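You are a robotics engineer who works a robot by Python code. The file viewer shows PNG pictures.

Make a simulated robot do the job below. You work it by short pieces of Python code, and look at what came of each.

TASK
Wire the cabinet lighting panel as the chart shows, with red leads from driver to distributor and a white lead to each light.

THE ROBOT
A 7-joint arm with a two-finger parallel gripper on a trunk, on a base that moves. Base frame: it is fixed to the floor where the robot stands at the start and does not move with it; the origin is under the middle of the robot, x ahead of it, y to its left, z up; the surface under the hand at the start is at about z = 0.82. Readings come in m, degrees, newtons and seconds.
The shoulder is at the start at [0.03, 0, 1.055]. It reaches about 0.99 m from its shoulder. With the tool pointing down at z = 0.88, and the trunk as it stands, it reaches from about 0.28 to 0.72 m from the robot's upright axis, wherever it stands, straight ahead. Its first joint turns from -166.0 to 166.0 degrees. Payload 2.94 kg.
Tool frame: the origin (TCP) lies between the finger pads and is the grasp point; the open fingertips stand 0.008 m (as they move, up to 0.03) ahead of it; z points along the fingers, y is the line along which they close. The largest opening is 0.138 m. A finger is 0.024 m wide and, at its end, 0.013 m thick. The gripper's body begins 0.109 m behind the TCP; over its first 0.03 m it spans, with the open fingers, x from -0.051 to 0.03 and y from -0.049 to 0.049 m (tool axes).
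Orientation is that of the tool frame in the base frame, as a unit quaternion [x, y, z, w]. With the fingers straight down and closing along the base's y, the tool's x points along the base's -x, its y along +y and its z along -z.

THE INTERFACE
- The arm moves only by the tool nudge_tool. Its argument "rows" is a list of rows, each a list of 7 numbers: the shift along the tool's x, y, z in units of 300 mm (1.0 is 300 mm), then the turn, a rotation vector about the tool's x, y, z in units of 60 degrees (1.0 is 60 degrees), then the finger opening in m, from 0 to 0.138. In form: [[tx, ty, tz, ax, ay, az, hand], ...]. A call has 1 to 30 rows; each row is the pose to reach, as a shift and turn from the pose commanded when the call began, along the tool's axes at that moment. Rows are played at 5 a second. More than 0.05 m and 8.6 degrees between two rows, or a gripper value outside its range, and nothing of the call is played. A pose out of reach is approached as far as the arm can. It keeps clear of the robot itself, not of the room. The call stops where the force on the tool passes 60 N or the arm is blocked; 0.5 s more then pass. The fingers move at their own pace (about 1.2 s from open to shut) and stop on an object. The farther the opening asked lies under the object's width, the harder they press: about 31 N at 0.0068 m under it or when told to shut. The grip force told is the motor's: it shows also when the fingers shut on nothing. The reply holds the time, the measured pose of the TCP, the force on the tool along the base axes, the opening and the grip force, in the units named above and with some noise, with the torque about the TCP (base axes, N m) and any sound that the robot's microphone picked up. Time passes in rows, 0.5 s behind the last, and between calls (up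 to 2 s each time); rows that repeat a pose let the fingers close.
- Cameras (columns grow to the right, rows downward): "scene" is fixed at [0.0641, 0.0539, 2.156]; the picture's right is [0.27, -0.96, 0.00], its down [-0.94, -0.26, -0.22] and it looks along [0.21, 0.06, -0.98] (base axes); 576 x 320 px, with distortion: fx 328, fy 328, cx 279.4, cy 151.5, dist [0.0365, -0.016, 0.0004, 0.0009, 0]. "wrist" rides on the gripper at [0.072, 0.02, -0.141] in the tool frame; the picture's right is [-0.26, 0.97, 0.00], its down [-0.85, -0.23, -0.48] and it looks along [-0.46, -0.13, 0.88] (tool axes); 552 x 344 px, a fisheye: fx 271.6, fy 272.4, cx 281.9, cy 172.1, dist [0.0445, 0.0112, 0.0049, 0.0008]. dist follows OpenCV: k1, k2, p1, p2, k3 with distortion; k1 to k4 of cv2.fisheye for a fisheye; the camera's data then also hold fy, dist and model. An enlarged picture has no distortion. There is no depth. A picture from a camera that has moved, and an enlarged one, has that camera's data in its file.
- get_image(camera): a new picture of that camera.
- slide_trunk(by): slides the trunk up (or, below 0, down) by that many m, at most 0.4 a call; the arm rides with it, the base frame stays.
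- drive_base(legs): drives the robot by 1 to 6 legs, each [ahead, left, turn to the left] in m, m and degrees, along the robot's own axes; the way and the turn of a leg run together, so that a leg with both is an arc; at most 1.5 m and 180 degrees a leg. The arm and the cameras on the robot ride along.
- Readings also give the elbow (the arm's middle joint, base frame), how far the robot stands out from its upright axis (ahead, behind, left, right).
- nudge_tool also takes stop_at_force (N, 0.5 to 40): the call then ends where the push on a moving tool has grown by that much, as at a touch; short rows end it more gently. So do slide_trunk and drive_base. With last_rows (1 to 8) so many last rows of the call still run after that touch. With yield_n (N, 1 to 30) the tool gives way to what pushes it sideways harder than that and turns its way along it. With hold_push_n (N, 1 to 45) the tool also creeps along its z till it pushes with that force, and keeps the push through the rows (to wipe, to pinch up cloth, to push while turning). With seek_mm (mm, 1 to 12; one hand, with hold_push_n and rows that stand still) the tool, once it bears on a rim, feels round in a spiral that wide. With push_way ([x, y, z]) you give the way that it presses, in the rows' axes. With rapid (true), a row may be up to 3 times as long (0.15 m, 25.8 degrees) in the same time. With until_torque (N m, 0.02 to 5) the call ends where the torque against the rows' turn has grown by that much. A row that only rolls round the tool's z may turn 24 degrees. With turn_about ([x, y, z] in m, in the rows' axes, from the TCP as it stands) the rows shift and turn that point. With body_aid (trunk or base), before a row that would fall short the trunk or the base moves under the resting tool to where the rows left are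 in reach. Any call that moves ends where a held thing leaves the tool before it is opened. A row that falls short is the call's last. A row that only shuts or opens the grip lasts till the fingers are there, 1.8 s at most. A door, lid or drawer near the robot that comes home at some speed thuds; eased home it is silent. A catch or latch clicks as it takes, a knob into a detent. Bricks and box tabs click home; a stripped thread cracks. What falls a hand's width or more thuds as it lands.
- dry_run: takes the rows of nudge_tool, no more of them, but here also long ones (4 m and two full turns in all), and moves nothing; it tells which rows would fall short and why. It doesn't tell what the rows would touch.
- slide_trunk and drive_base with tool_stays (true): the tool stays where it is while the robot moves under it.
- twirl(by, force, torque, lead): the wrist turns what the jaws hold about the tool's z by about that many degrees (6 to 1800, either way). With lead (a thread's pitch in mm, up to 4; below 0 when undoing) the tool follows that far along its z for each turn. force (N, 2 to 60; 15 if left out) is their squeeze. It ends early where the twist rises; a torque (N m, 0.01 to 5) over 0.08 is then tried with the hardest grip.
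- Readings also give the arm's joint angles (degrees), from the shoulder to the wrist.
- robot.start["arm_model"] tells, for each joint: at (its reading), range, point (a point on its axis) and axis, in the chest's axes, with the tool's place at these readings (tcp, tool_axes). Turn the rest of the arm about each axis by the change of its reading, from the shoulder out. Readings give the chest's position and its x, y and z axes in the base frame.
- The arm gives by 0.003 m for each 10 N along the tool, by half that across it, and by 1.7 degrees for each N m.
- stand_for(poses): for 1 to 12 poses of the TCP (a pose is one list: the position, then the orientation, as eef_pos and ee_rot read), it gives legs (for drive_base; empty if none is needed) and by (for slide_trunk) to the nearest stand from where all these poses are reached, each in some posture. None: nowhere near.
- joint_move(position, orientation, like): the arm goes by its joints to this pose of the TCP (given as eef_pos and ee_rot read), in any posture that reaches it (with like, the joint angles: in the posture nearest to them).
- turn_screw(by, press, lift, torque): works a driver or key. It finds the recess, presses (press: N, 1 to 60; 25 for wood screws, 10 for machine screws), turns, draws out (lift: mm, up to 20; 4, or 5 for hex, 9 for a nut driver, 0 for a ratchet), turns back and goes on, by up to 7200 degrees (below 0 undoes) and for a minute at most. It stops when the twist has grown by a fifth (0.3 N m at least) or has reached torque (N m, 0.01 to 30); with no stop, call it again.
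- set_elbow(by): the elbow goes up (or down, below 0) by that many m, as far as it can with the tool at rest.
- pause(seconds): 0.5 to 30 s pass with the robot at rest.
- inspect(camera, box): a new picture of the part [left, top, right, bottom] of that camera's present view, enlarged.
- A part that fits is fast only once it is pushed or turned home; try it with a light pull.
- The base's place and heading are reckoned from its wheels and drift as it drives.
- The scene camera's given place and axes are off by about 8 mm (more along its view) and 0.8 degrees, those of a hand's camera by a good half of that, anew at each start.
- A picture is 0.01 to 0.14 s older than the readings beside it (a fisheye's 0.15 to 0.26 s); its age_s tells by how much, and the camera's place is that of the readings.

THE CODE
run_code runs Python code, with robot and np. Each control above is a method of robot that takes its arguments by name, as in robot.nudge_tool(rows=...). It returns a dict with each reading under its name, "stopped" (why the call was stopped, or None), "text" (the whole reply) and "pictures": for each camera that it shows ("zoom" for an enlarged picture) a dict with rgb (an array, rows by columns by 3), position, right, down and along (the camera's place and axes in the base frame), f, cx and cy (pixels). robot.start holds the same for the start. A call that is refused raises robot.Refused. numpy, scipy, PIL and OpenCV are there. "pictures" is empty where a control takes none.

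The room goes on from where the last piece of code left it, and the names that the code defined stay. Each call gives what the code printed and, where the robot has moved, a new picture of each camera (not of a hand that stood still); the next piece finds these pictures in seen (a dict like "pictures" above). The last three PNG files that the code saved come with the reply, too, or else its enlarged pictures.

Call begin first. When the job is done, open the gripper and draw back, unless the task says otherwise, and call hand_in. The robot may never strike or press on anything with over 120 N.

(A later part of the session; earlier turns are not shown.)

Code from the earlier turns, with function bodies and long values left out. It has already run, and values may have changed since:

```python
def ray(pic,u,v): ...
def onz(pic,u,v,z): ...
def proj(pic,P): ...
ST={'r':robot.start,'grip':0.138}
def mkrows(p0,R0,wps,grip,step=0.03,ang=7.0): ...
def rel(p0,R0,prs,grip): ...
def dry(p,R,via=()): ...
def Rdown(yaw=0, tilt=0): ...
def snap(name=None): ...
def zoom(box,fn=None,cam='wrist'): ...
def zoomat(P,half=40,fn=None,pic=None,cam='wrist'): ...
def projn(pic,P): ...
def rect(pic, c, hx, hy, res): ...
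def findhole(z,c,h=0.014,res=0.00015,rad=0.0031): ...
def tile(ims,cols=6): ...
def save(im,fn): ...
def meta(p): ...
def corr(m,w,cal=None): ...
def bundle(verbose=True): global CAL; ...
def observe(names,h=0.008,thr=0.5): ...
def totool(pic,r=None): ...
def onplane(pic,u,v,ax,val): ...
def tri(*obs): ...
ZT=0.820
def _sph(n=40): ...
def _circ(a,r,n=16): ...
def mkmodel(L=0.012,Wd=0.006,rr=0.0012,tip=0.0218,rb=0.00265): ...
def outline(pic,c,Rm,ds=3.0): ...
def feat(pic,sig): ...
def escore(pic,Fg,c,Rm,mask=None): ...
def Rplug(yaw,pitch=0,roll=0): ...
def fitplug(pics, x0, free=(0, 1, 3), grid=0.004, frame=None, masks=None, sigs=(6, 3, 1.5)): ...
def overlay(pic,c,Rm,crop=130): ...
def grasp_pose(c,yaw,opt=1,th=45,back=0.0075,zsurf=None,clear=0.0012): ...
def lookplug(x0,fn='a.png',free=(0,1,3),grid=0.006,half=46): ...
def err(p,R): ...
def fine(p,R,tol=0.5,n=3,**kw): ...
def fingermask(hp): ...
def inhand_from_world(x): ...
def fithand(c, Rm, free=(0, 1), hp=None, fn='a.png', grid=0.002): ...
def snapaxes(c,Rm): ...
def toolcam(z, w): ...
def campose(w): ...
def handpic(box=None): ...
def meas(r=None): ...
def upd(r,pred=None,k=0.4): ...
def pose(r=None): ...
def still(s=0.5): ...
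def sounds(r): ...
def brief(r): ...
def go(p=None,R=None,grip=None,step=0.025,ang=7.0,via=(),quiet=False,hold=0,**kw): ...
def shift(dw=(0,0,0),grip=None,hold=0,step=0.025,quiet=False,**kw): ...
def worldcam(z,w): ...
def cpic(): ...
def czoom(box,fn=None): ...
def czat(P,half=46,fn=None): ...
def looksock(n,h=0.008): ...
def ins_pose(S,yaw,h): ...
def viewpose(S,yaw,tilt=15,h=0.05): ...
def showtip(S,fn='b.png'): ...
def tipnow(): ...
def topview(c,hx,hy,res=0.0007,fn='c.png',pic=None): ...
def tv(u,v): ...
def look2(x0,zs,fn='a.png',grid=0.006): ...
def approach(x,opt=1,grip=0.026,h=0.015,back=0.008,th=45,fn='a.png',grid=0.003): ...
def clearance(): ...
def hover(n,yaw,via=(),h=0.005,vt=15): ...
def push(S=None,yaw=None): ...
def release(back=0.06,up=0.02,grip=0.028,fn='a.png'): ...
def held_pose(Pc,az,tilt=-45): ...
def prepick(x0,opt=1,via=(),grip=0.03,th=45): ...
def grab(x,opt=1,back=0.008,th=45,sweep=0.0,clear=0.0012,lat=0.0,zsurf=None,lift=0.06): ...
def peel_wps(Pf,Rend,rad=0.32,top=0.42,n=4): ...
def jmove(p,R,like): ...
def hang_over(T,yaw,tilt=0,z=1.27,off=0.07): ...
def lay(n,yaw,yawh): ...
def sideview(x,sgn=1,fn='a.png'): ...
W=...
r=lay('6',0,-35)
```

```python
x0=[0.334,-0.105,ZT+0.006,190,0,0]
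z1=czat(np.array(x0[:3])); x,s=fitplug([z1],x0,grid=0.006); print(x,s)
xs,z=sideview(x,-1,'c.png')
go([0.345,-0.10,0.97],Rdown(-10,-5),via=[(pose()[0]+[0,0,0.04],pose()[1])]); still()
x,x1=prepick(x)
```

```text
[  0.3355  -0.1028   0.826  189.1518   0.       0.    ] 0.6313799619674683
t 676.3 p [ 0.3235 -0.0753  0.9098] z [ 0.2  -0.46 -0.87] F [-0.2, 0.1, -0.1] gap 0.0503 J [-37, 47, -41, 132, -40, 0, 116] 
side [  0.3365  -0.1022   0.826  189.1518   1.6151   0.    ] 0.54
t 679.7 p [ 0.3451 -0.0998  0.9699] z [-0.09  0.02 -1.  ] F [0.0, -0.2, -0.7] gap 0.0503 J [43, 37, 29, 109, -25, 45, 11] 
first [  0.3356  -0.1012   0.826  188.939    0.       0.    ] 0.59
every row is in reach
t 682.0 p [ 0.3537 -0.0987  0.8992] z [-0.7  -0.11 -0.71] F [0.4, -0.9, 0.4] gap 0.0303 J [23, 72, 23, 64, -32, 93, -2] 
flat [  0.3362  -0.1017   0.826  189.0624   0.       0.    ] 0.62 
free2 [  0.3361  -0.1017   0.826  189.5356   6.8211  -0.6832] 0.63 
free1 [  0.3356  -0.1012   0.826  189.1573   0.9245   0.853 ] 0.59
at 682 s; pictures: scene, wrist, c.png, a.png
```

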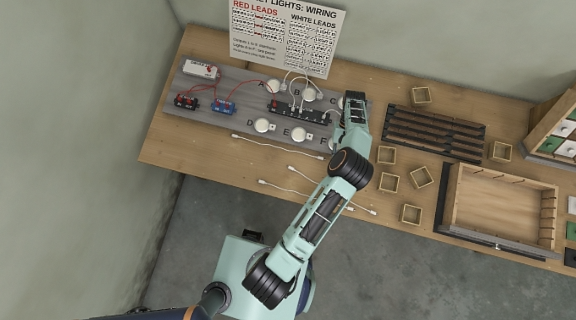

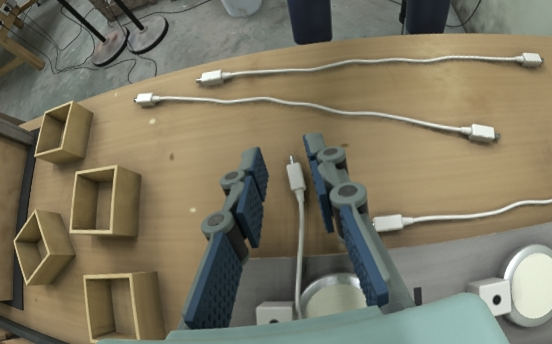

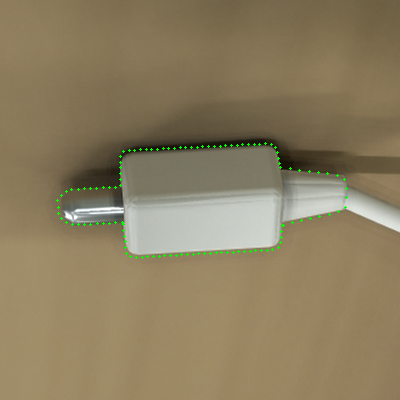

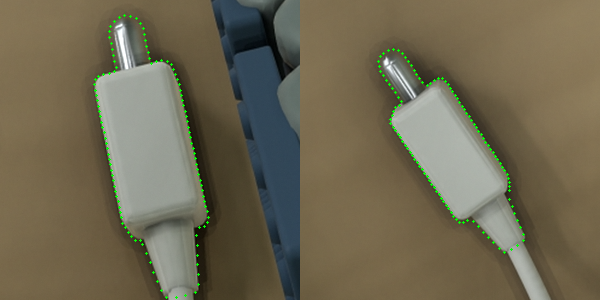

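```python
x=approach(x,grip=0.026)
ok=grab(x,back=0.0085)
if ok:
    S=hover('C',0,via=[(np.array([0.43,-0.10,1.0]),Rdown(5,-15)),(np.array([0.54,-0.11,1.02]),Rdown(0,12))],vt=22)
```

```text
plug [  0.3361  -0.1026   0.826  189.1617   0.       0.    ] score 0.582
at grasp F [0.32, 0.33, 0.35] [-0.1 -0.1 -0.1]
expected c [-2.6  0.1 29.8] gap 0.012
inhand d [-0.86  0.03  0.  ] [0. 0. 0.] score 0.532 c [-3.2 -0.  29.2] axis [0.708 0.    0.707] tip [12.2 -0.  44.6]
t 688.8 p [ 0.3554 -0.0997  0.9088] z [-0.7  -0.11 -0.71] F [-0.1, 0.3, 0.2] gap 0.012 J [23, 71, 23, 64, -32, 94, -2] 
inhand d [-0.06 -0.11  0.  ] [0. 0. 0.] score 0.508 c [-3.2  0.1 29.1] axis [0.708 0.    0.707] tip [12.2  0.1 44.5]
corner clearance mm 2.4
t 692.1 p [ 0.6189 -0.1105  0.9696] z [ 0.37 -0.   -0.93] F [-0.9, 0.6, -1.2] gap 0.012 J [32, 56, 29, 74, -32, 34, 4] 
socket C d [-2.   0.7] score 0.76
t 695.0 p [ 0.6056 -0.1088  0.9193] z [ 0.71  0.   -0.71] F [0.3, 0.4, -0.9] gap 0.012 J [23, 54, 7, 97, -33, -16, 14] 
inhand d [0.04 0.1  0.  ] [0. 0. 0.] score 0.525 c [-3.2 -0.  29.2] axis [0.708 0.    0.707] tip [12.2 -0.  44.6]
tip-S mm [1.1 0.8 6. ]
near: lat mm -0.6 radial -1.6 score 0.56
tip-S mm [1.1 1.5 6. ]
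at 695 s; pictures: scene, wrist, a.png, b.png
```

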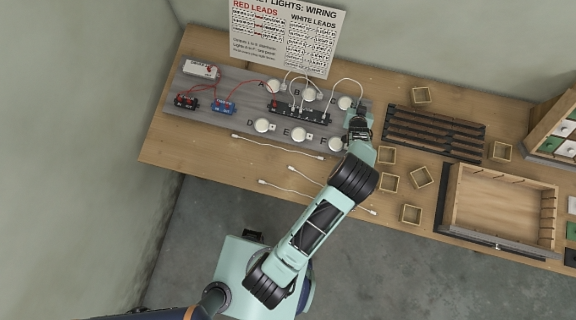

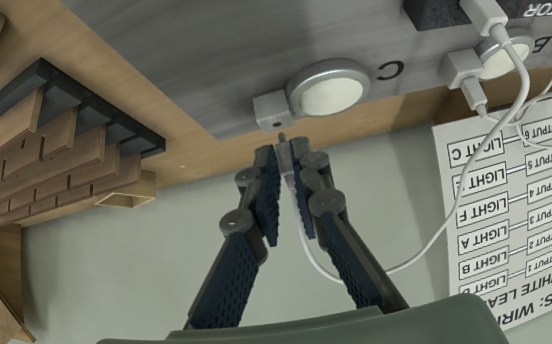

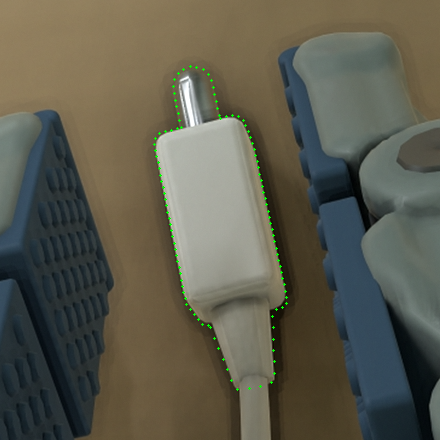

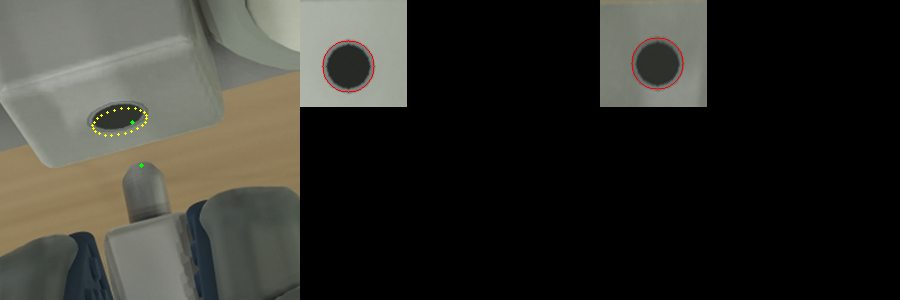

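```python
if push():
    release(grip=0.026,back=0.10,fn='c.png')
    go([0.44,-0.05,1.04],Rdown(0,5),grip=0.07)
    r=jmove([0.39,-0.02,0.96],Rdown(10,-25),[8,45,0,90,0,70,0]); still()
    z=czat([0.385,-0.02,0.826],46)
    x,s=fitplug([z],[0.379,-0.027,ZT+0.006,-89,0,0],grid=0.006); print(x,s,z['position'])
    topview([0.385,-0.02,0.82],0.035,0.04,0.00015,'a.png',z); zA=z
```

```text
entry [-0.1 -0.4 -5.3] [ 1.52 -0.33  4.35]
(-6.3,5) (-7.7,8) (-8.6,10) t 701.0 p [ 0.6044 -0.1099  0.9031] z [ 0.71 -0.   -0.7 ] F [0.6, 0.0, 7.7] gap 0.012 J [22, 56, 5, 97, -32, -19, 13]  heard: snap
(-10.2,8) (-11.3,10) (-12.0,13) (-9.9,15) snapped True F [-1.82  0.05 15.13]
t 710.1 p [ 0.5328 -0.1113  0.9935] z [ 0.71 -0.   -0.7 ] F [0.1, -0.3, 0.9] gap 0.0259 J [28, 38, 9, 114, -35, -18, 15] 
t 711.8 p [ 0.4407 -0.0498  1.04  ] z [ 0.09  0.   -1.  ] F [0.4, 0.4, -0.8] gap 0.0702 J [42, 36, 42, 100, -30, 49, 12] 
t 713.7 p [ 0.3905 -0.0196  0.9602] z [-0.42 -0.07 -0.91] F [0.0, -0.3, -0.2] gap 0.0702 J [6, 50, 2, 83, -8, 71, -9] 
[  0.3815  -0.0271   0.826  -88.5213   0.       0.    ] 0.6665484309196472 [ 0.377  -0.0033  1.1244]
at 714 s; pictures: scene, wrist, c.png, a.png
```

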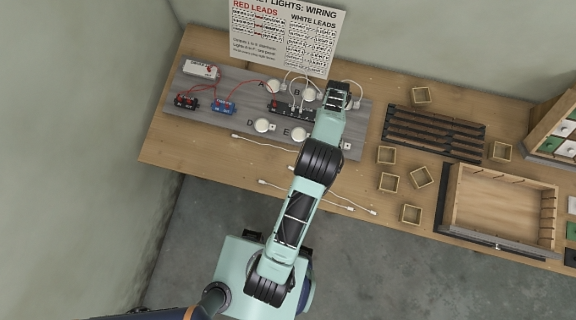

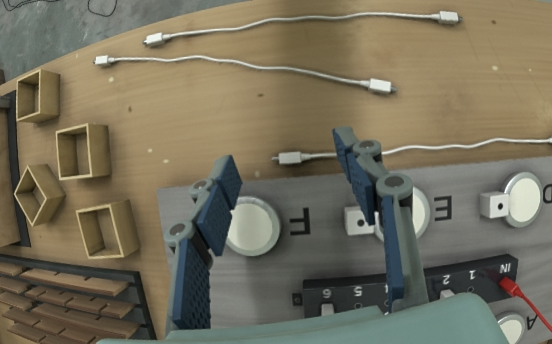

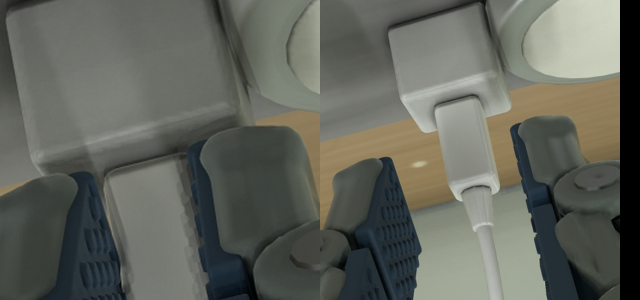

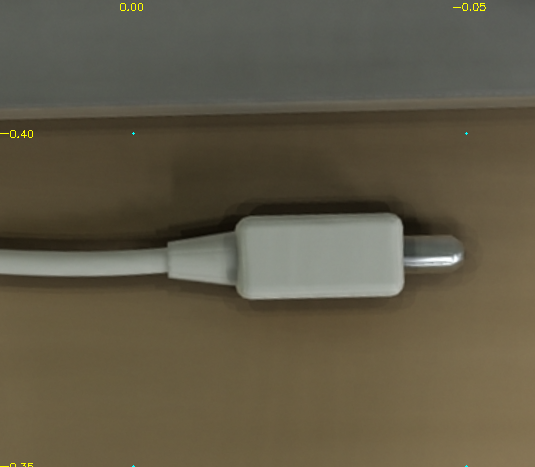

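```python
c0=x[:3].copy()
go([c0[0]-0.001,c0[1],0.90],Rdown(0,0),grip=0.003,hold=2)
go([c0[0]-0.001,c0[1],0.866],Rdown(0,0),step=0.008,hold=2); still()
for i in range(10):
    r=shift([0,0,-0.0015],hold=2,quiet=True); print(pose()[0].round(4),r['mean force'])
    if r['mean force'][2]>2.2: break
if r['mean force'][2]>2.2:
    p0,R0=pose()
    rows=[list(map(float,np.r_[R0.T@np.array([-0.004*i,0,0])/0.3,0,0,0,0.003])) for i in range(1,11)]
    r=upd(robot.nudge_tool(rows=rows,hold_push_n=3)); brief(r)
    shift([0,0,0.05],step=0.012)
    go([0.36,-0.02,0.96],Rdown(10,-20),grip=0.07); still()
    topview([0.35,0.0,0.826],0.07,0.12,0.0004,'a.png');
```

```text
t 715.5 p [ 0.3801 -0.0273  0.8996] z [-0. -0. -1.] F [0.4, -1.0, 0.5] gap 0.0034 J [11, 41, 2, 111, -4, 27, -5] 
t 717.0 p [ 0.3805 -0.0277  0.8657] z [ 0. -0. -1.] F [-0.7, 0.2, 0.0] gap 0.0034 J [11, 46, 2, 110, -4, 23, -5] 
[ 0.3806 -0.0282  0.8642] [-0.77, 0.01, 0.09]
[ 0.3807 -0.0281  0.8628] [-0.14, -0.21, 0.08]
[ 0.3807 -0.028   0.8615] [-0.3, -0.48, -0.5]
[ 0.3804 -0.0283  0.8606] [0.33, 0.11, 0.0]
[ 0.3799 -0.0283  0.859 ] [-0.17, 0.25, 1.93]
[ 0.3796 -0.0281  0.8579] [-0.24, 0.11, 4.68]
t 725.8 p [ 0.341 -0.028  0.858] z [ 0.  0. -1.] F [-0.7, 0.5, -0.4] gap 0.004 J [12, 44, 2, 117, -5, 17, -6] 
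t 727.3 p [ 0.3409 -0.0275  0.9071] z [ 0.  0. -1.] F [0.4, 0.6, 0.7] gap 0.004 J [13, 37, 3, 119, -4, 23, -6] 
t 728.6 p [ 0.3602 -0.02    0.9606] z [-0.34 -0.06 -0.94] F [-0.4, 0.0, -0.8] gap 0.0699 J [7, 42, 3, 96, -8, 60, -9]
at 729 s; pictures: scene, wrist, a.png
```

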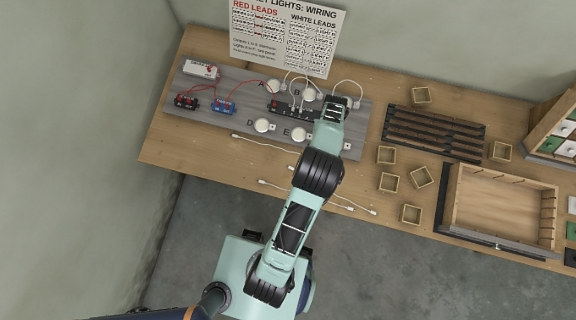

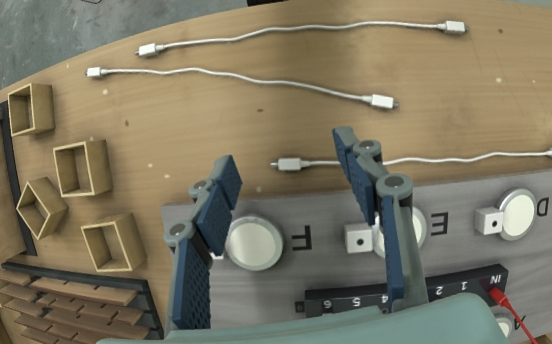

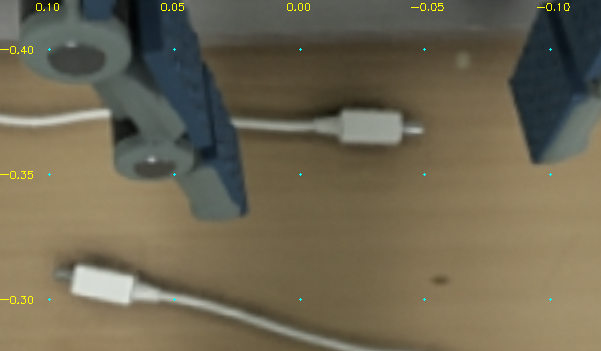

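```python
x,x1=prepick([0.369,-0.028,ZT+0.006,-91,0,0],via=[(np.array([0.36,-0.01,0.97]),Rdown(65,-25))])
ok=False
if x1 is not None:
    x=approach(x,grip=0.022)
    ok=grab(x,back=0.0085)
if ok:
    W=peel_wps(np.array([0.345,0.31,0.826]),Rdown(50,-5))
    r=dry(*W[-1],via=W[:-1])
    if 'every row' in r['text']:
        go(*W[-1],via=W[:-1],step=0.015,ang=4)
        r=go(*hang_over([0.29,0.25],45,-5),step=0.01); still(2.0)
        if not r['stopped']:
            go(*hang_over([0.29,0.25],45,-5,1.175),step=0.01); still(1.0)
        topview([0.30,0.22,0.826],0.13,0.2,fn='a.png');
```

```text
first [  0.3699  -0.0271   0.826  -91.8312   0.       0.    ] 0.67
every row is in reach
t 732.2 p [ 0.37   -0.0083  0.8992] z [-0.02 -0.71 -0.71] F [-0.1, 0.0, -0.4] gap 0.0298 J [-17, 53, 0, 106, -54, 54, -24] 
flat [  0.3701  -0.0275   0.826  -91.7076   0.       0.    ] 0.57 
free2 [  0.3701  -0.0274   0.826  -91.3664   5.7457   0.0864] 0.59 
free1 [  0.3699  -0.0271   0.826  -91.597    1.6962   0.2439] 0.67
plug [  0.3695  -0.0271   0.826  -91.9067   0.       0.    ] score 0.583
at grasp F [0.02, 0.17, 0.83] [-0.2  0.1  0.7]
expected c [-2.8 -0.4 30.3] gap 0.0119
inhand d [0.76 0.23 0.  ] [0. 0. 0.] score 0.545 c [-2.2 -0.2 30.9] axis [0.707 0.    0.707] tip [13.2 -0.2 46.3]
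t 738.8 p [ 0.3708 -0.0083  0.9092] z [-0.03 -0.71 -0.71] F [-0.1, -0.1, 0.1] gap 0.0119 J [-17, 52, 0, 105, -53, 55, -26] 
inhand d [ 0.08 -0.09  0.  ] [0. 0. 0.] score 0.575 c [-2.2 -0.1 30.9] axis [0.707 0.    0.707] tip [13.2 -0.1 46.3]
corner clearance mm 4.4
every row is in reach
t 747.2 p [0.3194 0.2795 1.2771] z [-0.06 -0.07 -1.  ] F [0.7, 0.7, -0.2] gap 0.0119 J [-18, 15, 16, 82, -5, 87, -15] 
t 750.1 p [0.2409 0.2001 1.2697] z [-0.06 -0.06 -1.  ] F [0.0, 0.6, -0.4] gap 0.0119 J [-13, -2, 12, 104, 0, 82, -18] 
t 754.7 p [0.2411 0.1999 1.175 ] z [-0.06 -0.06 -1.  ] F [0.5, 0.2, -0.3] gap 0.0119 J [-14, 1, 13, 116, -1, 67, -16]
at 756 s; pictures: scene, wrist, b.png, a.png
```

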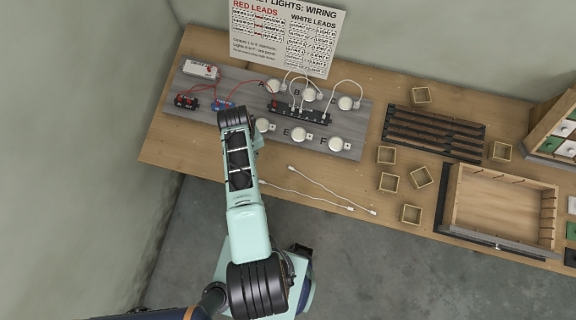

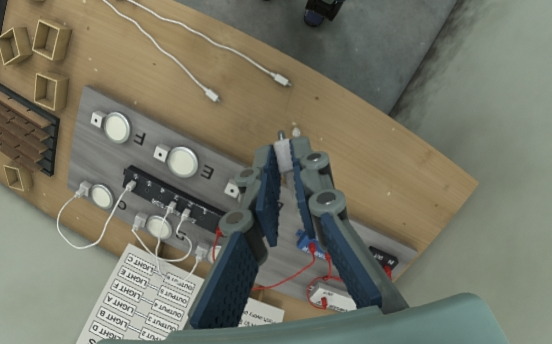

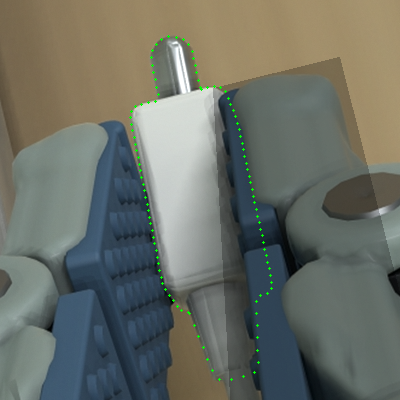

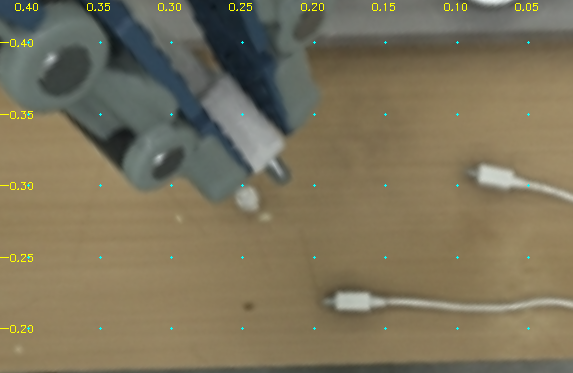

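```python
r=lay('1',0,45)
if not r['stopped']: S=hover('1',0)
```

```text
t 761.0 p [0.4415 0.1768 1.0149] z [ 0.16  0.01 -0.99] F [0.5, -0.4, 0.0] gap 0.0119 J [-12, 31, 3, 104, -5, 35, 6] 
t 762.2 p [0.528  0.1659 0.9718] z [ 0.26 -0.   -0.97] F [0.5, 0.0, 0.3] gap 0.0119 J [-14, 42, -2, 92, -3, 30, 16] 
socket 1 d [-0.5  0.7] score 0.65
t 765.1 p [0.508  0.1675 0.9205] z [ 0.71  0.   -0.71] F [1.6, 0.1, 0.0] gap 0.0119 J [-39, 50, -26, 119, 1, -27, 28] 
inhand d [0.12 0.05 0.  ] [0. 0. 0.] score 0.523 c [-2.1 -0.2 31. ] axis [0.707 0.    0.707] tip [13.3 -0.2 46.4]
tip-S mm [-0.2  0.6  4.9]
near: lat mm -0.7 radial -2.2 score 0.4
tip-S mm [-0.2  1.4  4.9]
at 766 s; pictures: scene, wrist, b.png
```

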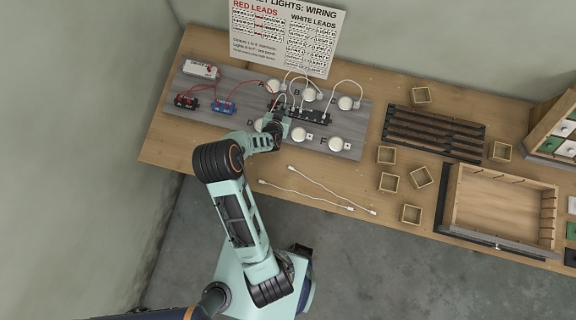

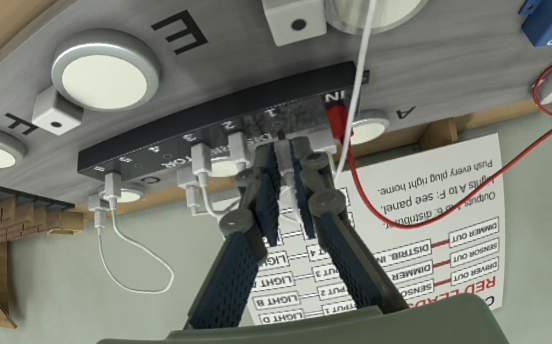

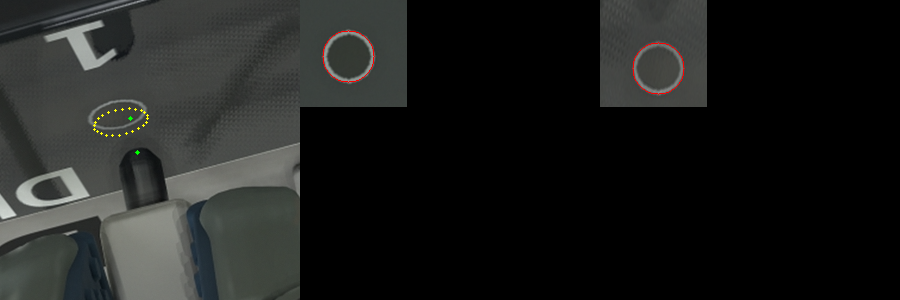

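```python
if push():
    release(grip=0.020,back=0.08)
    go([0.36,0.23,1.03],Rdown(-5,-10),grip=0.05); still()
    topview([0.36,0.23,0.826],0.16,0.2);
```

```text
entry [-0.1 -0.2 -5.3] [2.5  0.24 3.9 ]
(-7.2,5) (-8.0,7) (-8.9,10) (-10.3,9) t 771.6 p [0.5085 0.1668 0.9034] z [ 0.72 -0.01 -0.7 ] F [1.1, 0.5, 9.3] gap 0.0119 J [-40, 53, -26, 118, 3, -29, 28]  heard: snap
(-11.9,9) (-12.9,14) snapped True F [-0.5   0.32 13.5 ]
t 777.6 p [0.4492 0.1662 0.9793] z [ 0.71 -0.01 -0.71] F [0.7, -0.2, 0.2] gap 0.02 J [-48, 37, -31, 132, 5, -26, 23] 
t 779.7 p [0.3596 0.2298 1.0306] z [-0.17  0.02 -0.98] F [-0.2, -0.8, -0.2] gap 0.05 J [-26, 32, -8, 98, 10, 58, 17]
at 780 s; pictures: scene, wrist, a.png, c.png
```

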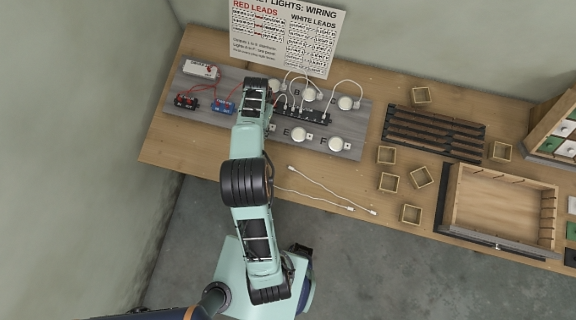

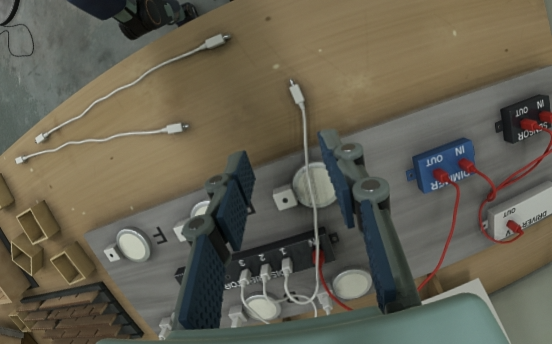

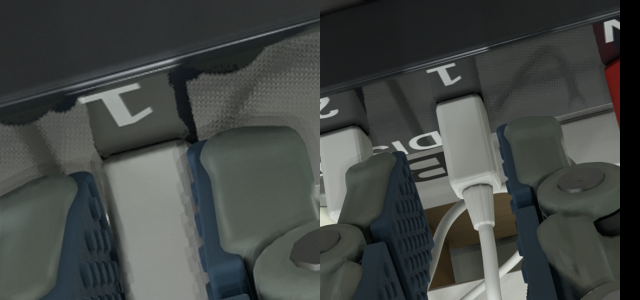

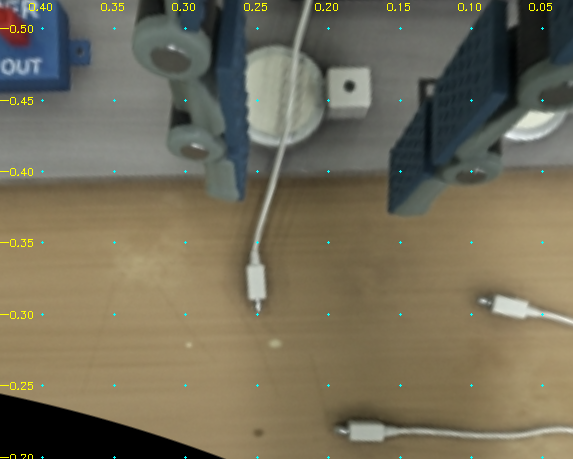

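```python
x,x1=prepick([0.323,0.25,ZT+0.006,184,0,0])
ok=False
if x1 is not None:
    x=approach(x,grip=0.026)
    ok=grab(x,back=0.0085)
if ok:
    S=hover('D',35,via=[(np.array([0.37,0.235,0.98]),Rdown(20,-20))])
```

```text
first [  0.324    0.2517   0.826  183.4102   0.       0.    ] 0.65
every row is in reach
t 781.8 p [0.343  0.2532 0.899 ] z [-0.71 -0.04 -0.71] F [0.4, -0.5, -0.7] gap 0.0299 J [-20, 73, -1, 57, 13, 93, 11] 
flat [  0.3232   0.251    0.826  183.4216   0.       0.    ] 0.61 
free2 [  0.3231   0.251    0.826  183.7356   5.457   -0.1203] 0.62 
free1 [  0.3242   0.2517   0.826  183.371    3.531    0.6074] 0.65
plug [  0.3238   0.2517   0.826  183.4147   0.       0.    ] score 0.586
at grasp F [-0.04, -0.14, 1.37] [ 0.6 -0.  -0.5]
expected c [-1.   0.1 30.1] gap 0.0119
inhand d [-0.74 -0.01  0.  ] [0. 0. 0.] score 0.537 c [-1.5  0.  29.6] axis [0.708 0.    0.706] tip [13.9  0.  44.9]
t 788.8 p [0.3438 0.2529 0.9089] z [-0.71 -0.04 -0.71] F [0.3, -0.5, 0.3] gap 0.0119 J [-20, 71, -1, 58, 12, 94, 11] 
inhand d [-0.04 -0.06  0.  ] [0. 0. 0.] score 0.504 c [-1.6  0.1 29.5] axis [0.708 0.    0.706] tip [13.9  0.1 44.9]
corner clearance mm 3.8
t 791.5 p [0.4381 0.1922 0.9704] z [ 0.21  0.15 -0.97] F [-0.1, 0.6, -0.4] gap 0.0119 J [-6, 34, 7, 110, 5, 21, -27] 
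socket D d [-1.1 -0.3] score 0.79
t 794.4 p [0.4225 0.1813 0.9204] z [ 0.58  0.41 -0.71] F [-0.5, 0.1, 0.5] gap 0.0119 J [31, 52, 37, 131, -7, -30, -41] 
inhand d [0.2  0.07 0.  ] [0. 0. 0.] score 0.49 c [-1.4 -0.  29.7] axis [0.708 0.    0.706] tip [14.  -0.  45.1]
tip-S mm [ 0.5 -0.3  5.5]
near: lat mm -0.2 radial -1.3 score 0.44
tip-S mm [ 0.4 -0.1  5.5]
at 795 s; pictures: scene, wrist, a.png, b.png
```

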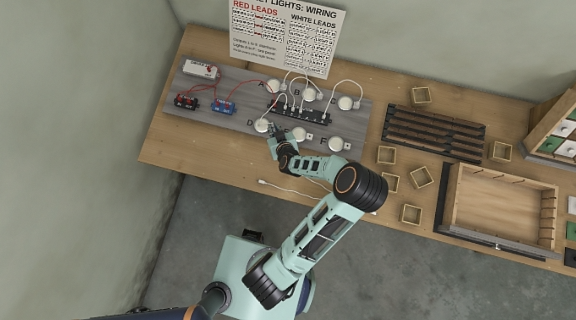

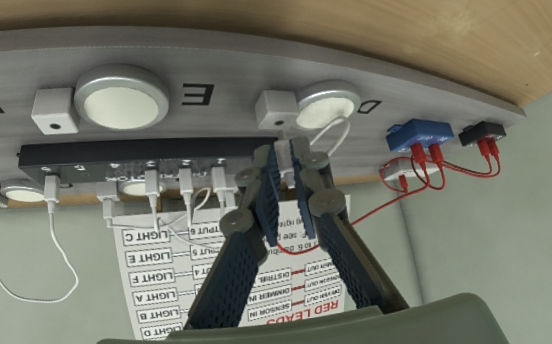

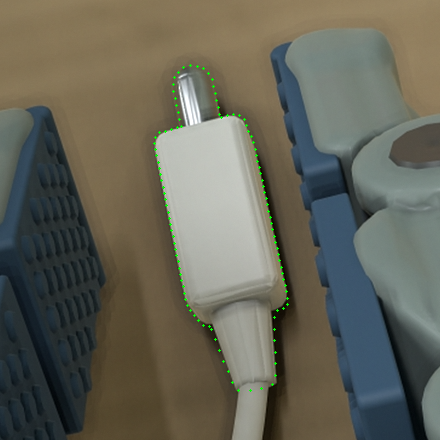

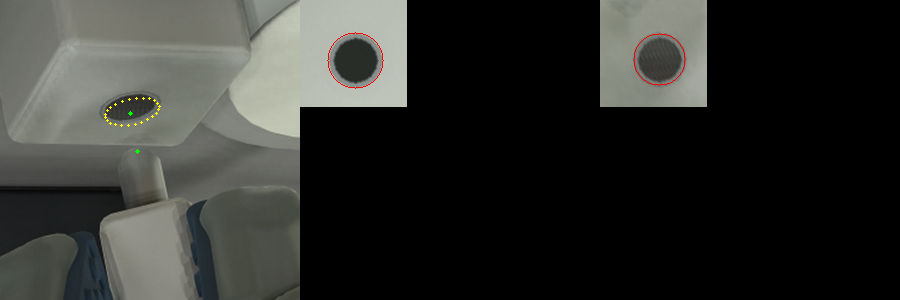

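```python
if push():
    release(grip=0.026,back=0.07,fn='c.png')
    go([0.36,0.12,1.04],Rdown(15,5),grip=0.06)
    r=jmove([0.33,0.08,1.02],Rdown(-30,-10),[0,20,0,120,0,50,30]); still()
    x,x1=prepick([0.305,0.077,ZT+0.006,78,0,0],via=[(np.array([0.31,0.06,0.98]),Rdown(-80,-28))])
```

```text
entry [ 0.4  0.4 -5.1] [1.95 0.82 4.55]
(-6.7,8) (-7.9,9) (-9.4,9) t 800.4 p [0.423  0.1821 0.9034] z [ 0.58  0.41 -0.7 ] F [-0.5, -0.9, 8.7] gap 0.0119 J [30, 55, 35, 131, -9, -32, -42]  heard: snap
(-11.5,8) (-12.9,11) (-13.7,16) snapped True F [-1.58 -1.33 15.79]
t 807.7 p [0.3817 0.1534 0.9734] z [ 0.58  0.41 -0.71] F [-0.5, 0.5, -0.1] gap 0.0262 J [42, 41, 43, 141, -11, -27, -38] 
t 809.5 p [0.3603 0.1202 1.0392] z [ 0.08  0.02 -1.  ] F [0.2, -0.6, 1.0] gap 0.0602 J [-7, 19, 2, 118, 0, 37, -5] 
t 810.8 p [0.3295 0.0787 1.0198] z [-0.15  0.09 -0.99] F [0.2, 0.5, 0.1] gap 0.0602 J [0, 25, 0, 113, 6, 49, 26] 
first [ 0.3069  0.076   0.826  77.5551  0.      0.    ] 0.63
every row is in reach
t 814.3 p [0.3032 0.0587 0.899 ] z [ 0.15  0.69 -0.71] F [0.3, 0.3, 0.8] gap 0.0301 J [36, 49, 9, 123, 60, 42, 15] 
flat [ 0.3068  0.0763  0.826  77.6313  0.      0.    ] 0.61 
free2 [ 0.3067  0.0762  0.826  77.9023  3.6452 -0.5107] 0.62 
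free1 [ 0.3069  0.076   0.826  77.3873  2.1692 -0.4256] 0.63
at 815 s; pictures: scene, wrist, c.png, a.png
```

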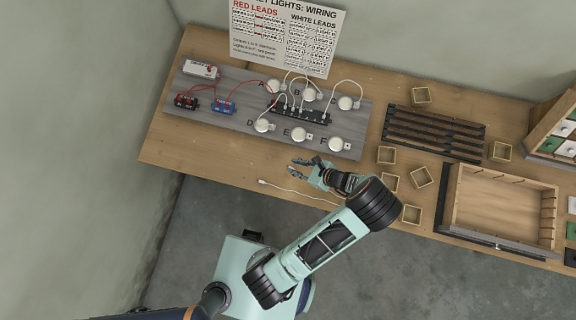

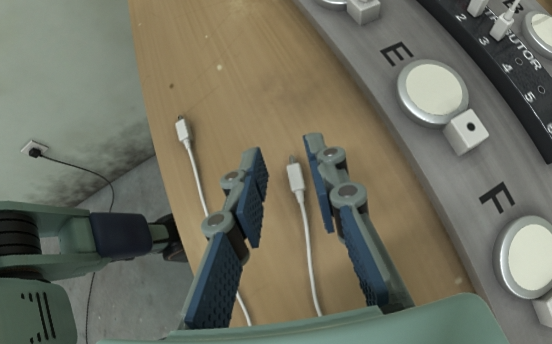

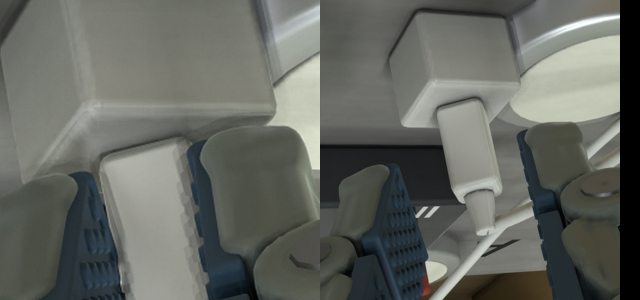

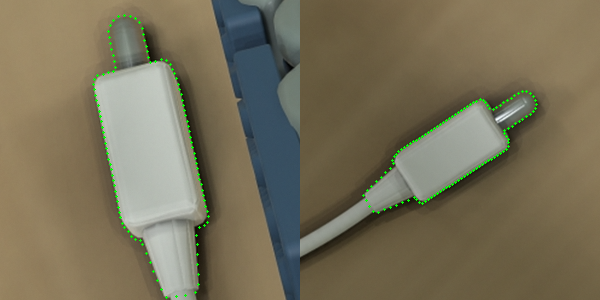

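```python
x=approach(x,grip=0.026)
ok=grab(x,back=0.0085)
if ok:
    W=peel_wps(np.array([0.235,-0.25,0.826]),Rdown(-45,-15))
    r=dry(*W[-1],via=W[:-1])
    if 'every row' in r['text']:
        go(*W[-1],via=W[:-1],step=0.015,ang=4)
        r=go(*hang_over([0.295,0.118],40,-10),via=[(np.array([0.30,-0.08,1.28]),Rdown(0,-12))],step=0.012,ang=4); still(2.0)
        if not r['stopped']:
            go(*hang_over([0.295,0.118],40,-10,1.178),step=0.01); still(1.0)
        topview([0.30,0.10,0.826],0.13,0.2,fn='a.png');
```

```text
plug [ 0.3075  0.0768  0.826  77.7019  0.      0.    ] score 0.598
at grasp F [0.14, -0.06, 0.6] [-0.6  0.3 -0.2]
expected c [-2.5  1.1 29.8] gap 0.0121
inhand d [ 0.85 -0.06  0.  ] [0. 0. 0.] score 0.502 c [-1.9  0.1 30.4] axis [0.707 0.    0.708] tip [13.5  0.1 45.8]
t 820.9 p [0.3024 0.0585 0.9087] z [ 0.15  0.69 -0.71] F [0.3, 0.0, -0.3] gap 0.0121 J [36, 47, 9, 124, 60, 42, 15] 
inhand d [-0.01 -0.06  0.  ] [0. 0. 0.] score 0.534 c [-1.9  0.1 30.4] axis [0.707 0.    0.708] tip [13.5  0.1 45.8]
corner clearance mm 4.2
every row is in reach
t 829.4 p [ 0.2116 -0.2258  1.2756] z [-0.18  0.18 -0.97] F [0.5, -0.3, -0.5] gap 0.0121 J [38, 12, -7, 87, 1, 95, 0] 
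t 835.7 p [0.2407 0.0724 1.27  ] z [-0.13 -0.11 -0.98] F [0.2, 0.2, -0.2] gap 0.0121 J [10, -5, 17, 107, -3, 86, -32] 
t 840.2 p [0.2415 0.0729 1.1779] z [-0.13 -0.11 -0.98] F [-0.2, -0.7, 0.3] gap 0.0121 J [9, -1, 18, 119, -5, 70, -28]
at 841 s; pictures: scene, wrist, b.png, a.png
```

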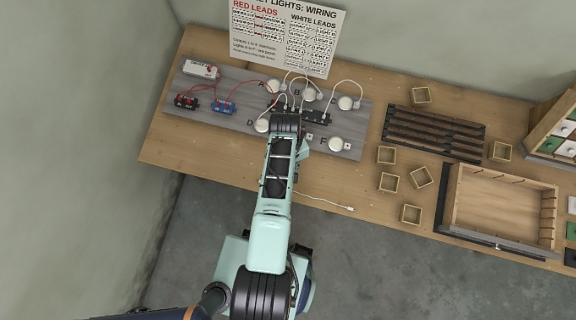

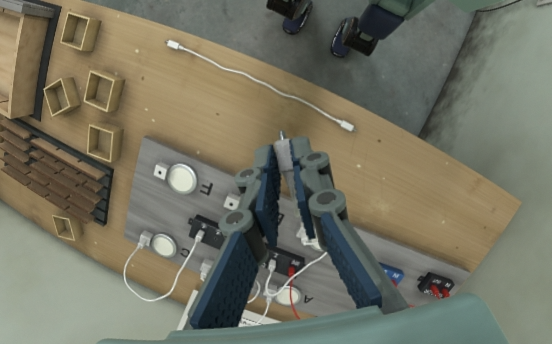

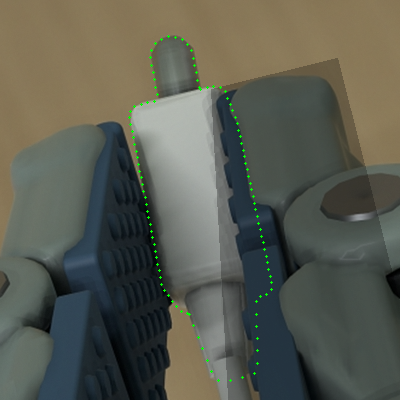

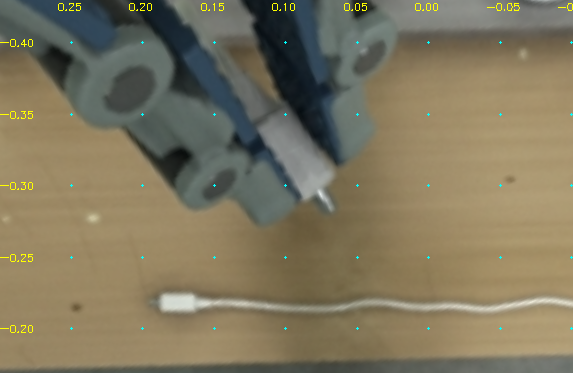

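```python
r=lay('4',5,40)
if not r['stopped']: S=hover('4',5)
```

```text
t 846.4 p [0.4448 0.0707 1.0152] z [ 0.14  0.01 -0.99] F [0.4, 0.8, -0.5] gap 0.0121 J [8, 30, 13, 105, -11, 36, -3] 
t 847.6 p [0.5307 0.07   0.9716] z [ 0.26  0.02 -0.97] F [0.0, 0.2, -0.4] gap 0.0121 J [4, 42, 8, 94, -10, 28, 4] 
socket 4 d [-1.6 -1. ] score 0.63
t 850.5 p [0.5105 0.0669 0.9204] z [ 0.7   0.06 -0.71] F [-0.2, -0.8, -0.2] gap 0.0121 J [-3, 45, -3, 122, -8, -32, 6] 
inhand d [0.1  0.09 0.  ] [0. 0. 0.] score 0.444 c [-1.8  0.  30.5] axis [0.707 0.    0.708] tip [13.6  0.  45.9]
tip-S mm [-0.5 -0.1  4.9]
near: lat mm 0.7 radial -1.2 score 0.44
tip-S mm [-0.5 -0.8  4.9]
at 851 s; pictures: scene, wrist, b.png
```

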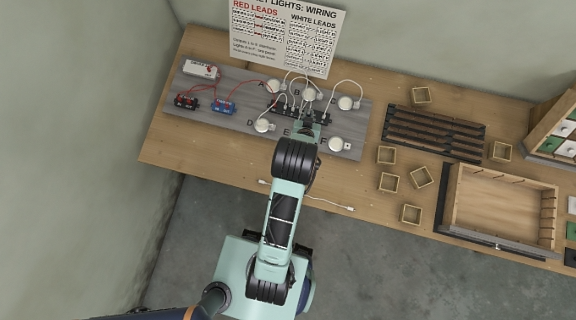

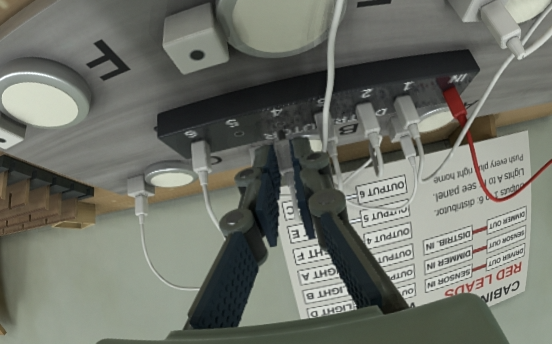

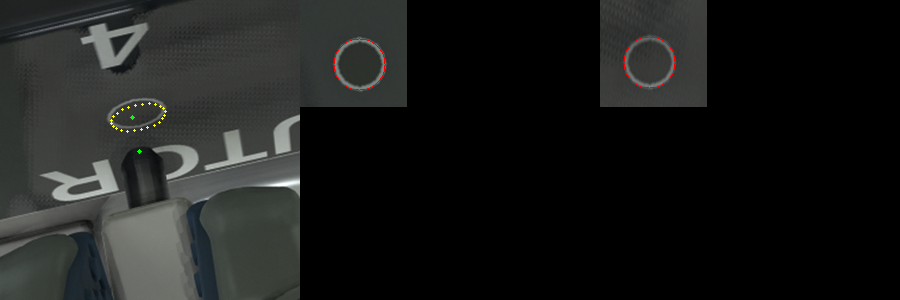

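```python
if push():
    release(grip=0.020,back=0.08)
    go([0.34,0.11,1.04],Rdown(-5,-10),grip=0.07); still()
    topview([0.36,0.08,0.826],0.19,0.24);
```

```text
entry [ 1.3  0.4 -2.5] [-0.48 -0.03  3.18]
(-4.9,6) (-6.4,7) (-7.3,10) t 856.5 p [0.5108 0.0683 0.906 ] z [ 0.71  0.06 -0.7 ] F [-1.7, 0.8, 7.9] gap 0.0121 J [-4, 48, -4, 121, -7, -35, 6]  heard: snap
(-9.3,8) (-11.3,10) (-12.5,13) (-13.2,16) snapped True F [-1.99 -1.14 16.15]
t 865.4 p [0.4542 0.0639 0.9813] z [ 0.71  0.06 -0.7 ] F [0.2, -1.1, -0.2] gap 0.0202 J [-3, 32, -4, 135, -9, -32, 6] 
t 867.7 p [0.34   0.1101 1.0404] z [-0.18  0.01 -0.98] F [-0.4, -0.3, -0.5] gap 0.0699 J [-1, 26, 7, 108, -1, 55, 14]
at 868 s; pictures: scene, wrist, a.png, c.png
```

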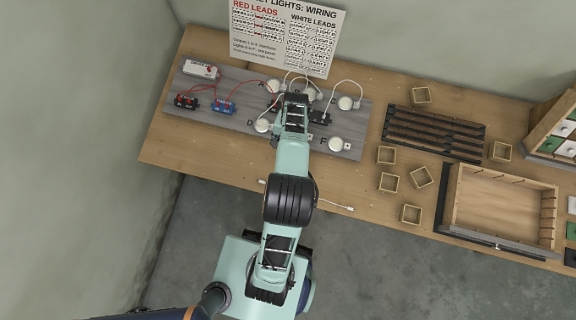

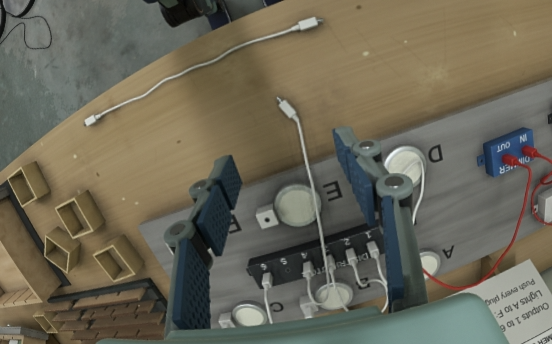

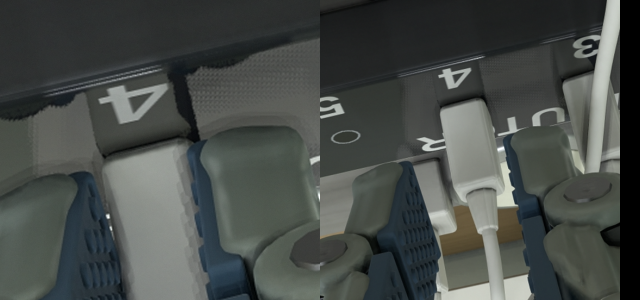

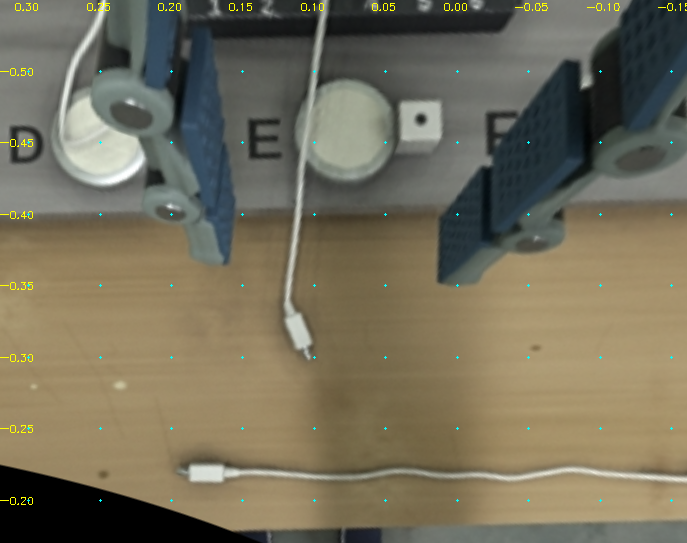

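```python
go([0.27,0.17,1.0],Rdown(-30,-10),grip=0.06); still()
x,x1=prepick([0.221,0.175,ZT+0.006,90,0,0],via=[(np.array([0.25,0.16,0.97]),Rdown(-75,-28))])
ok=False
if x1 is not None:
    x=approach(x,grip=0.026)
    ok=grab(x,back=0.0085)
if ok:
    W=peel_wps(np.array([0.25,-0.16,0.826]),Rdown(-45,-18))
    for w_ in W: print(w_[0],w_[0]-0.272*w_[1][:,2])
    r=dry(*W[-1],via=W[:-1])
```

```text
t 869.6 p [0.2699 0.1697 1.0006] z [-0.15  0.09 -0.98] F [-0.3, 0.0, -0.6] gap 0.0599 J [-8, 22, 6, 123, 7, 41, 39] 
first [ 0.2204  0.1762  0.826  88.8521  0.      0.    ] 0.63
every row is in reach
t 872.7 p [0.2205 0.1567 0.8986] z [ 0.01  0.71 -0.71] F [0.2, 0.2, 0.0] gap 0.0301 J [35, 49, 19, 136, 66, 30, 3] 
flat [ 0.2208  0.176   0.826  89.0226  0.      0.    ] 0.62 
free2 [ 0.2208  0.1759  0.826  89.2612  3.3235 -0.236 ] 0.62 
free1 [ 0.2204  0.1762  0.826  88.925   1.4187 -0.3911] 0.64
plug [ 0.2212  0.1747  0.826  89.074   0.      0.    ] score 0.584
at grasp F [-0.08, -0.07, 1.49] [-0.1  0.4 -0.2]
expected c [-3.6  0.5 29.5] gap 0.012
inhand d [2.  0.1 0. ] [0. 0. 0.] score 0.551 c [-2.2 -0.1 30.9] axis [0.705 0.    0.709] tip [13.2 -0.1 46.4]
t 879.2 p [0.2204 0.1571 0.9099] z [ 0.01  0.71 -0.71] F [1.1, -0.7, 0.4] gap 0.012 J [36, 46, 20, 137, 65, 30, 4] 
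inhand d [-0.   -0.04  0.  ] [0. 0. 0.] score 0.539 c [-2.2 -0.1 30.9] axis [0.705 0.    0.709] tip [13.2 -0.1 46.4]
corner clearance mm 4.4
[0.2209 0.1094 1.0143] [ 0.244  -0.0584  1.2271]
[0.2231 0.0355 1.0873] [ 0.266  -0.1007  1.3188]
[ 0.2252 -0.0472  1.1346] [ 0.2804 -0.1466  1.3817]
[ 0.227  -0.1369  1.1461] [ 0.2865 -0.1964  1.4048]
[ 0.227  -0.1369  1.2761] [ 0.2865 -0.1964  1.5348]
every row is in reach
at 879 s; pictures: scene, wrist, a.png, b.png
```

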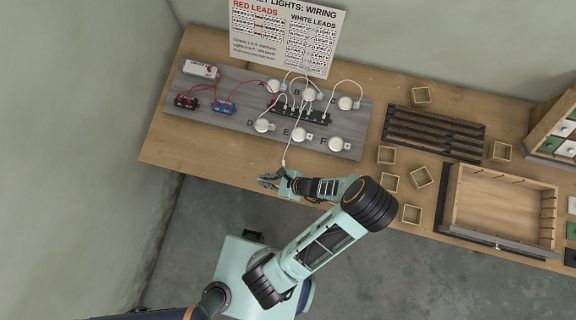

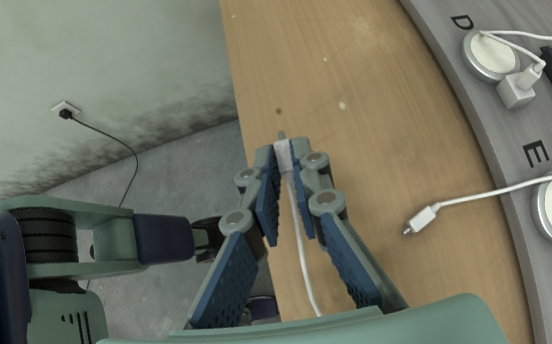

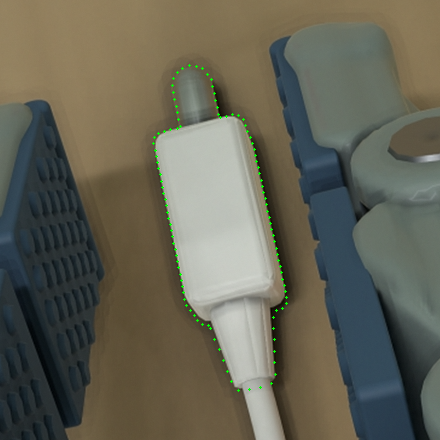

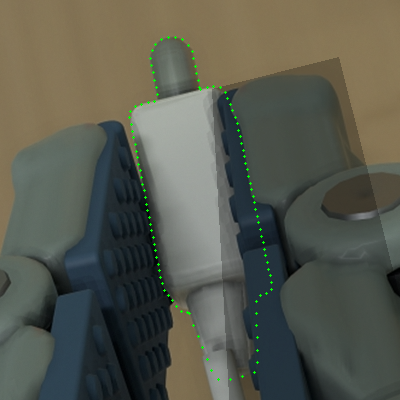

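```python
go(*W[-1],via=W[:-1],step=0.015,ang=4)
r=go(*hang_over([0.30,-0.04],-35,-10),step=0.01,ang=4); still(2.0)
if not r['stopped']:
    r=go(*hang_over([0.30,-0.04],-35,-10,1.178),step=0.01); still(1.0)
if not r['stopped']: r=lay('5',2,-35)
if not r['stopped']: S=hover('5',2)
```

```text
t 887.7 p [ 0.2269 -0.138   1.2758] z [-0.22  0.22 -0.95] F [-0.4, 0.2, -0.5] gap 0.012 J [35, 7, 0, 93, 3, 96, 10] 
t 891.0 p [0.243  0.0001 1.27  ] z [-0.14  0.1  -0.98] F [-0.1, 0.5, 0.6] gap 0.012 J [23, -4, 10, 106, 4, 86, 21] 
t 895.4 p [0.2421 0.0003 1.1781] z [-0.14  0.1  -0.99] F [1.2, 1.1, -0.2] gap 0.012 J [22, 0, 10, 118, 4, 71, 21] 
t 901.7 p [0.4454 0.0274 1.0148] z [ 0.13  0.01 -0.99] F [-0.1, 0.1, -0.1] gap 0.012 J [15, 31, 15, 105, -11, 37, 16] 
t 903.0 p [0.5311 0.0387 0.9716] z [ 0.26  0.01 -0.97] F [-0.7, -0.3, 0.1] gap 0.012 J [11, 42, 14, 95, -18, 29, 10] 
socket 5 d [-0.6 -1. ] score 0.67
t 906.0 p [0.5115 0.0359 0.9206] z [ 0.71  0.02 -0.71] F [0.1, -0.1, -0.3] gap 0.012 J [-6, 45, -10, 122, -12, -33, 14] 
inhand d [0.1  0.03 0.  ] [0. 0. 0.] score 0.452 c [-2.1 -0.1 31. ] axis [0.705 0.    0.709] tip [13.2 -0.1 46.5]
tip-S mm [-0.7 -0.6  5. ]
near: lat mm 0.8 radial -1.1 score 0.5
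tip-S mm [-0.7 -1.4  5. ]
at 907 s; pictures: scene, wrist, b.png
```

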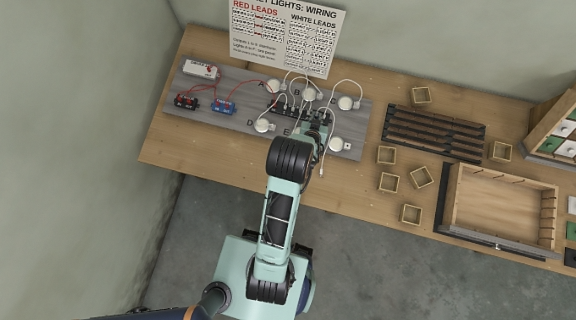

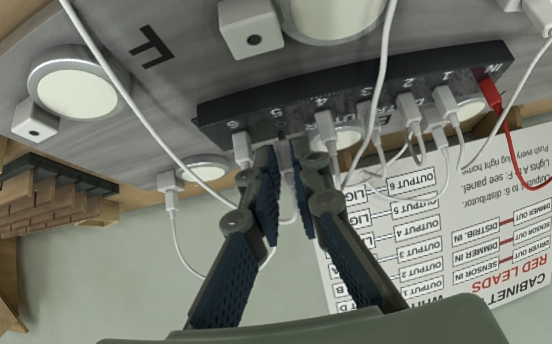

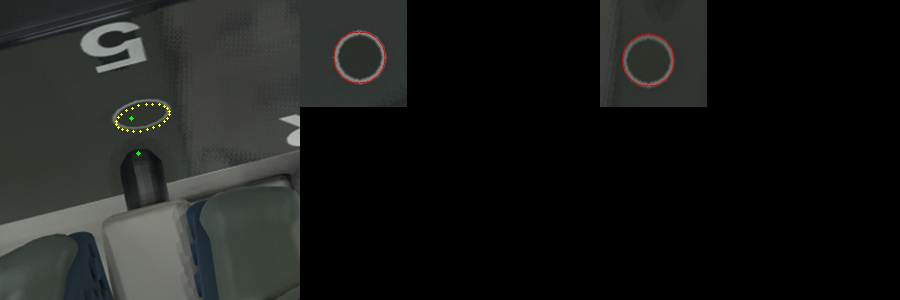

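```python
if push():
    release(grip=0.019,back=0.08)
    go([0.34,-0.02,1.04],Rdown(0,-10),grip=0.09); still()
    topview([0.37,0.02,0.826],0.16,0.24);
```

```text
entry [ 0.2  0.2 -5.3] [-0.95  1.46  2.33]
(-6.3,5) (-7.4,7) (-8.4,8) (-9.6,11) t 912.4 p [0.5121 0.0373 0.9043] z [ 0.71  0.03 -0.7 ] F [0.6, -0.4, 7.2] gap 0.012 J [-7, 48, -11, 121, -12, -36, 15]  heard: snap
(-11.2,8) (-12.3,10) (-12.9,14) snapped True F [-1.43 -0.72 14.47]
t 919.9 p [0.4556 0.0346 0.9817] z [ 0.71  0.03 -0.71] F [0.0, 0.4, 0.5] gap 0.0193 J [-7, 32, -12, 134, -14, -32, 13] 
t 921.9 p [ 0.3403 -0.0201  1.0399] z [-0.17  0.   -0.98] F [0.1, 0.5, -0.1] gap 0.0895 J [36, 30, 34, 108, -20, 58, 8]
at 922 s; pictures: scene, wrist, a.png, c.png
```

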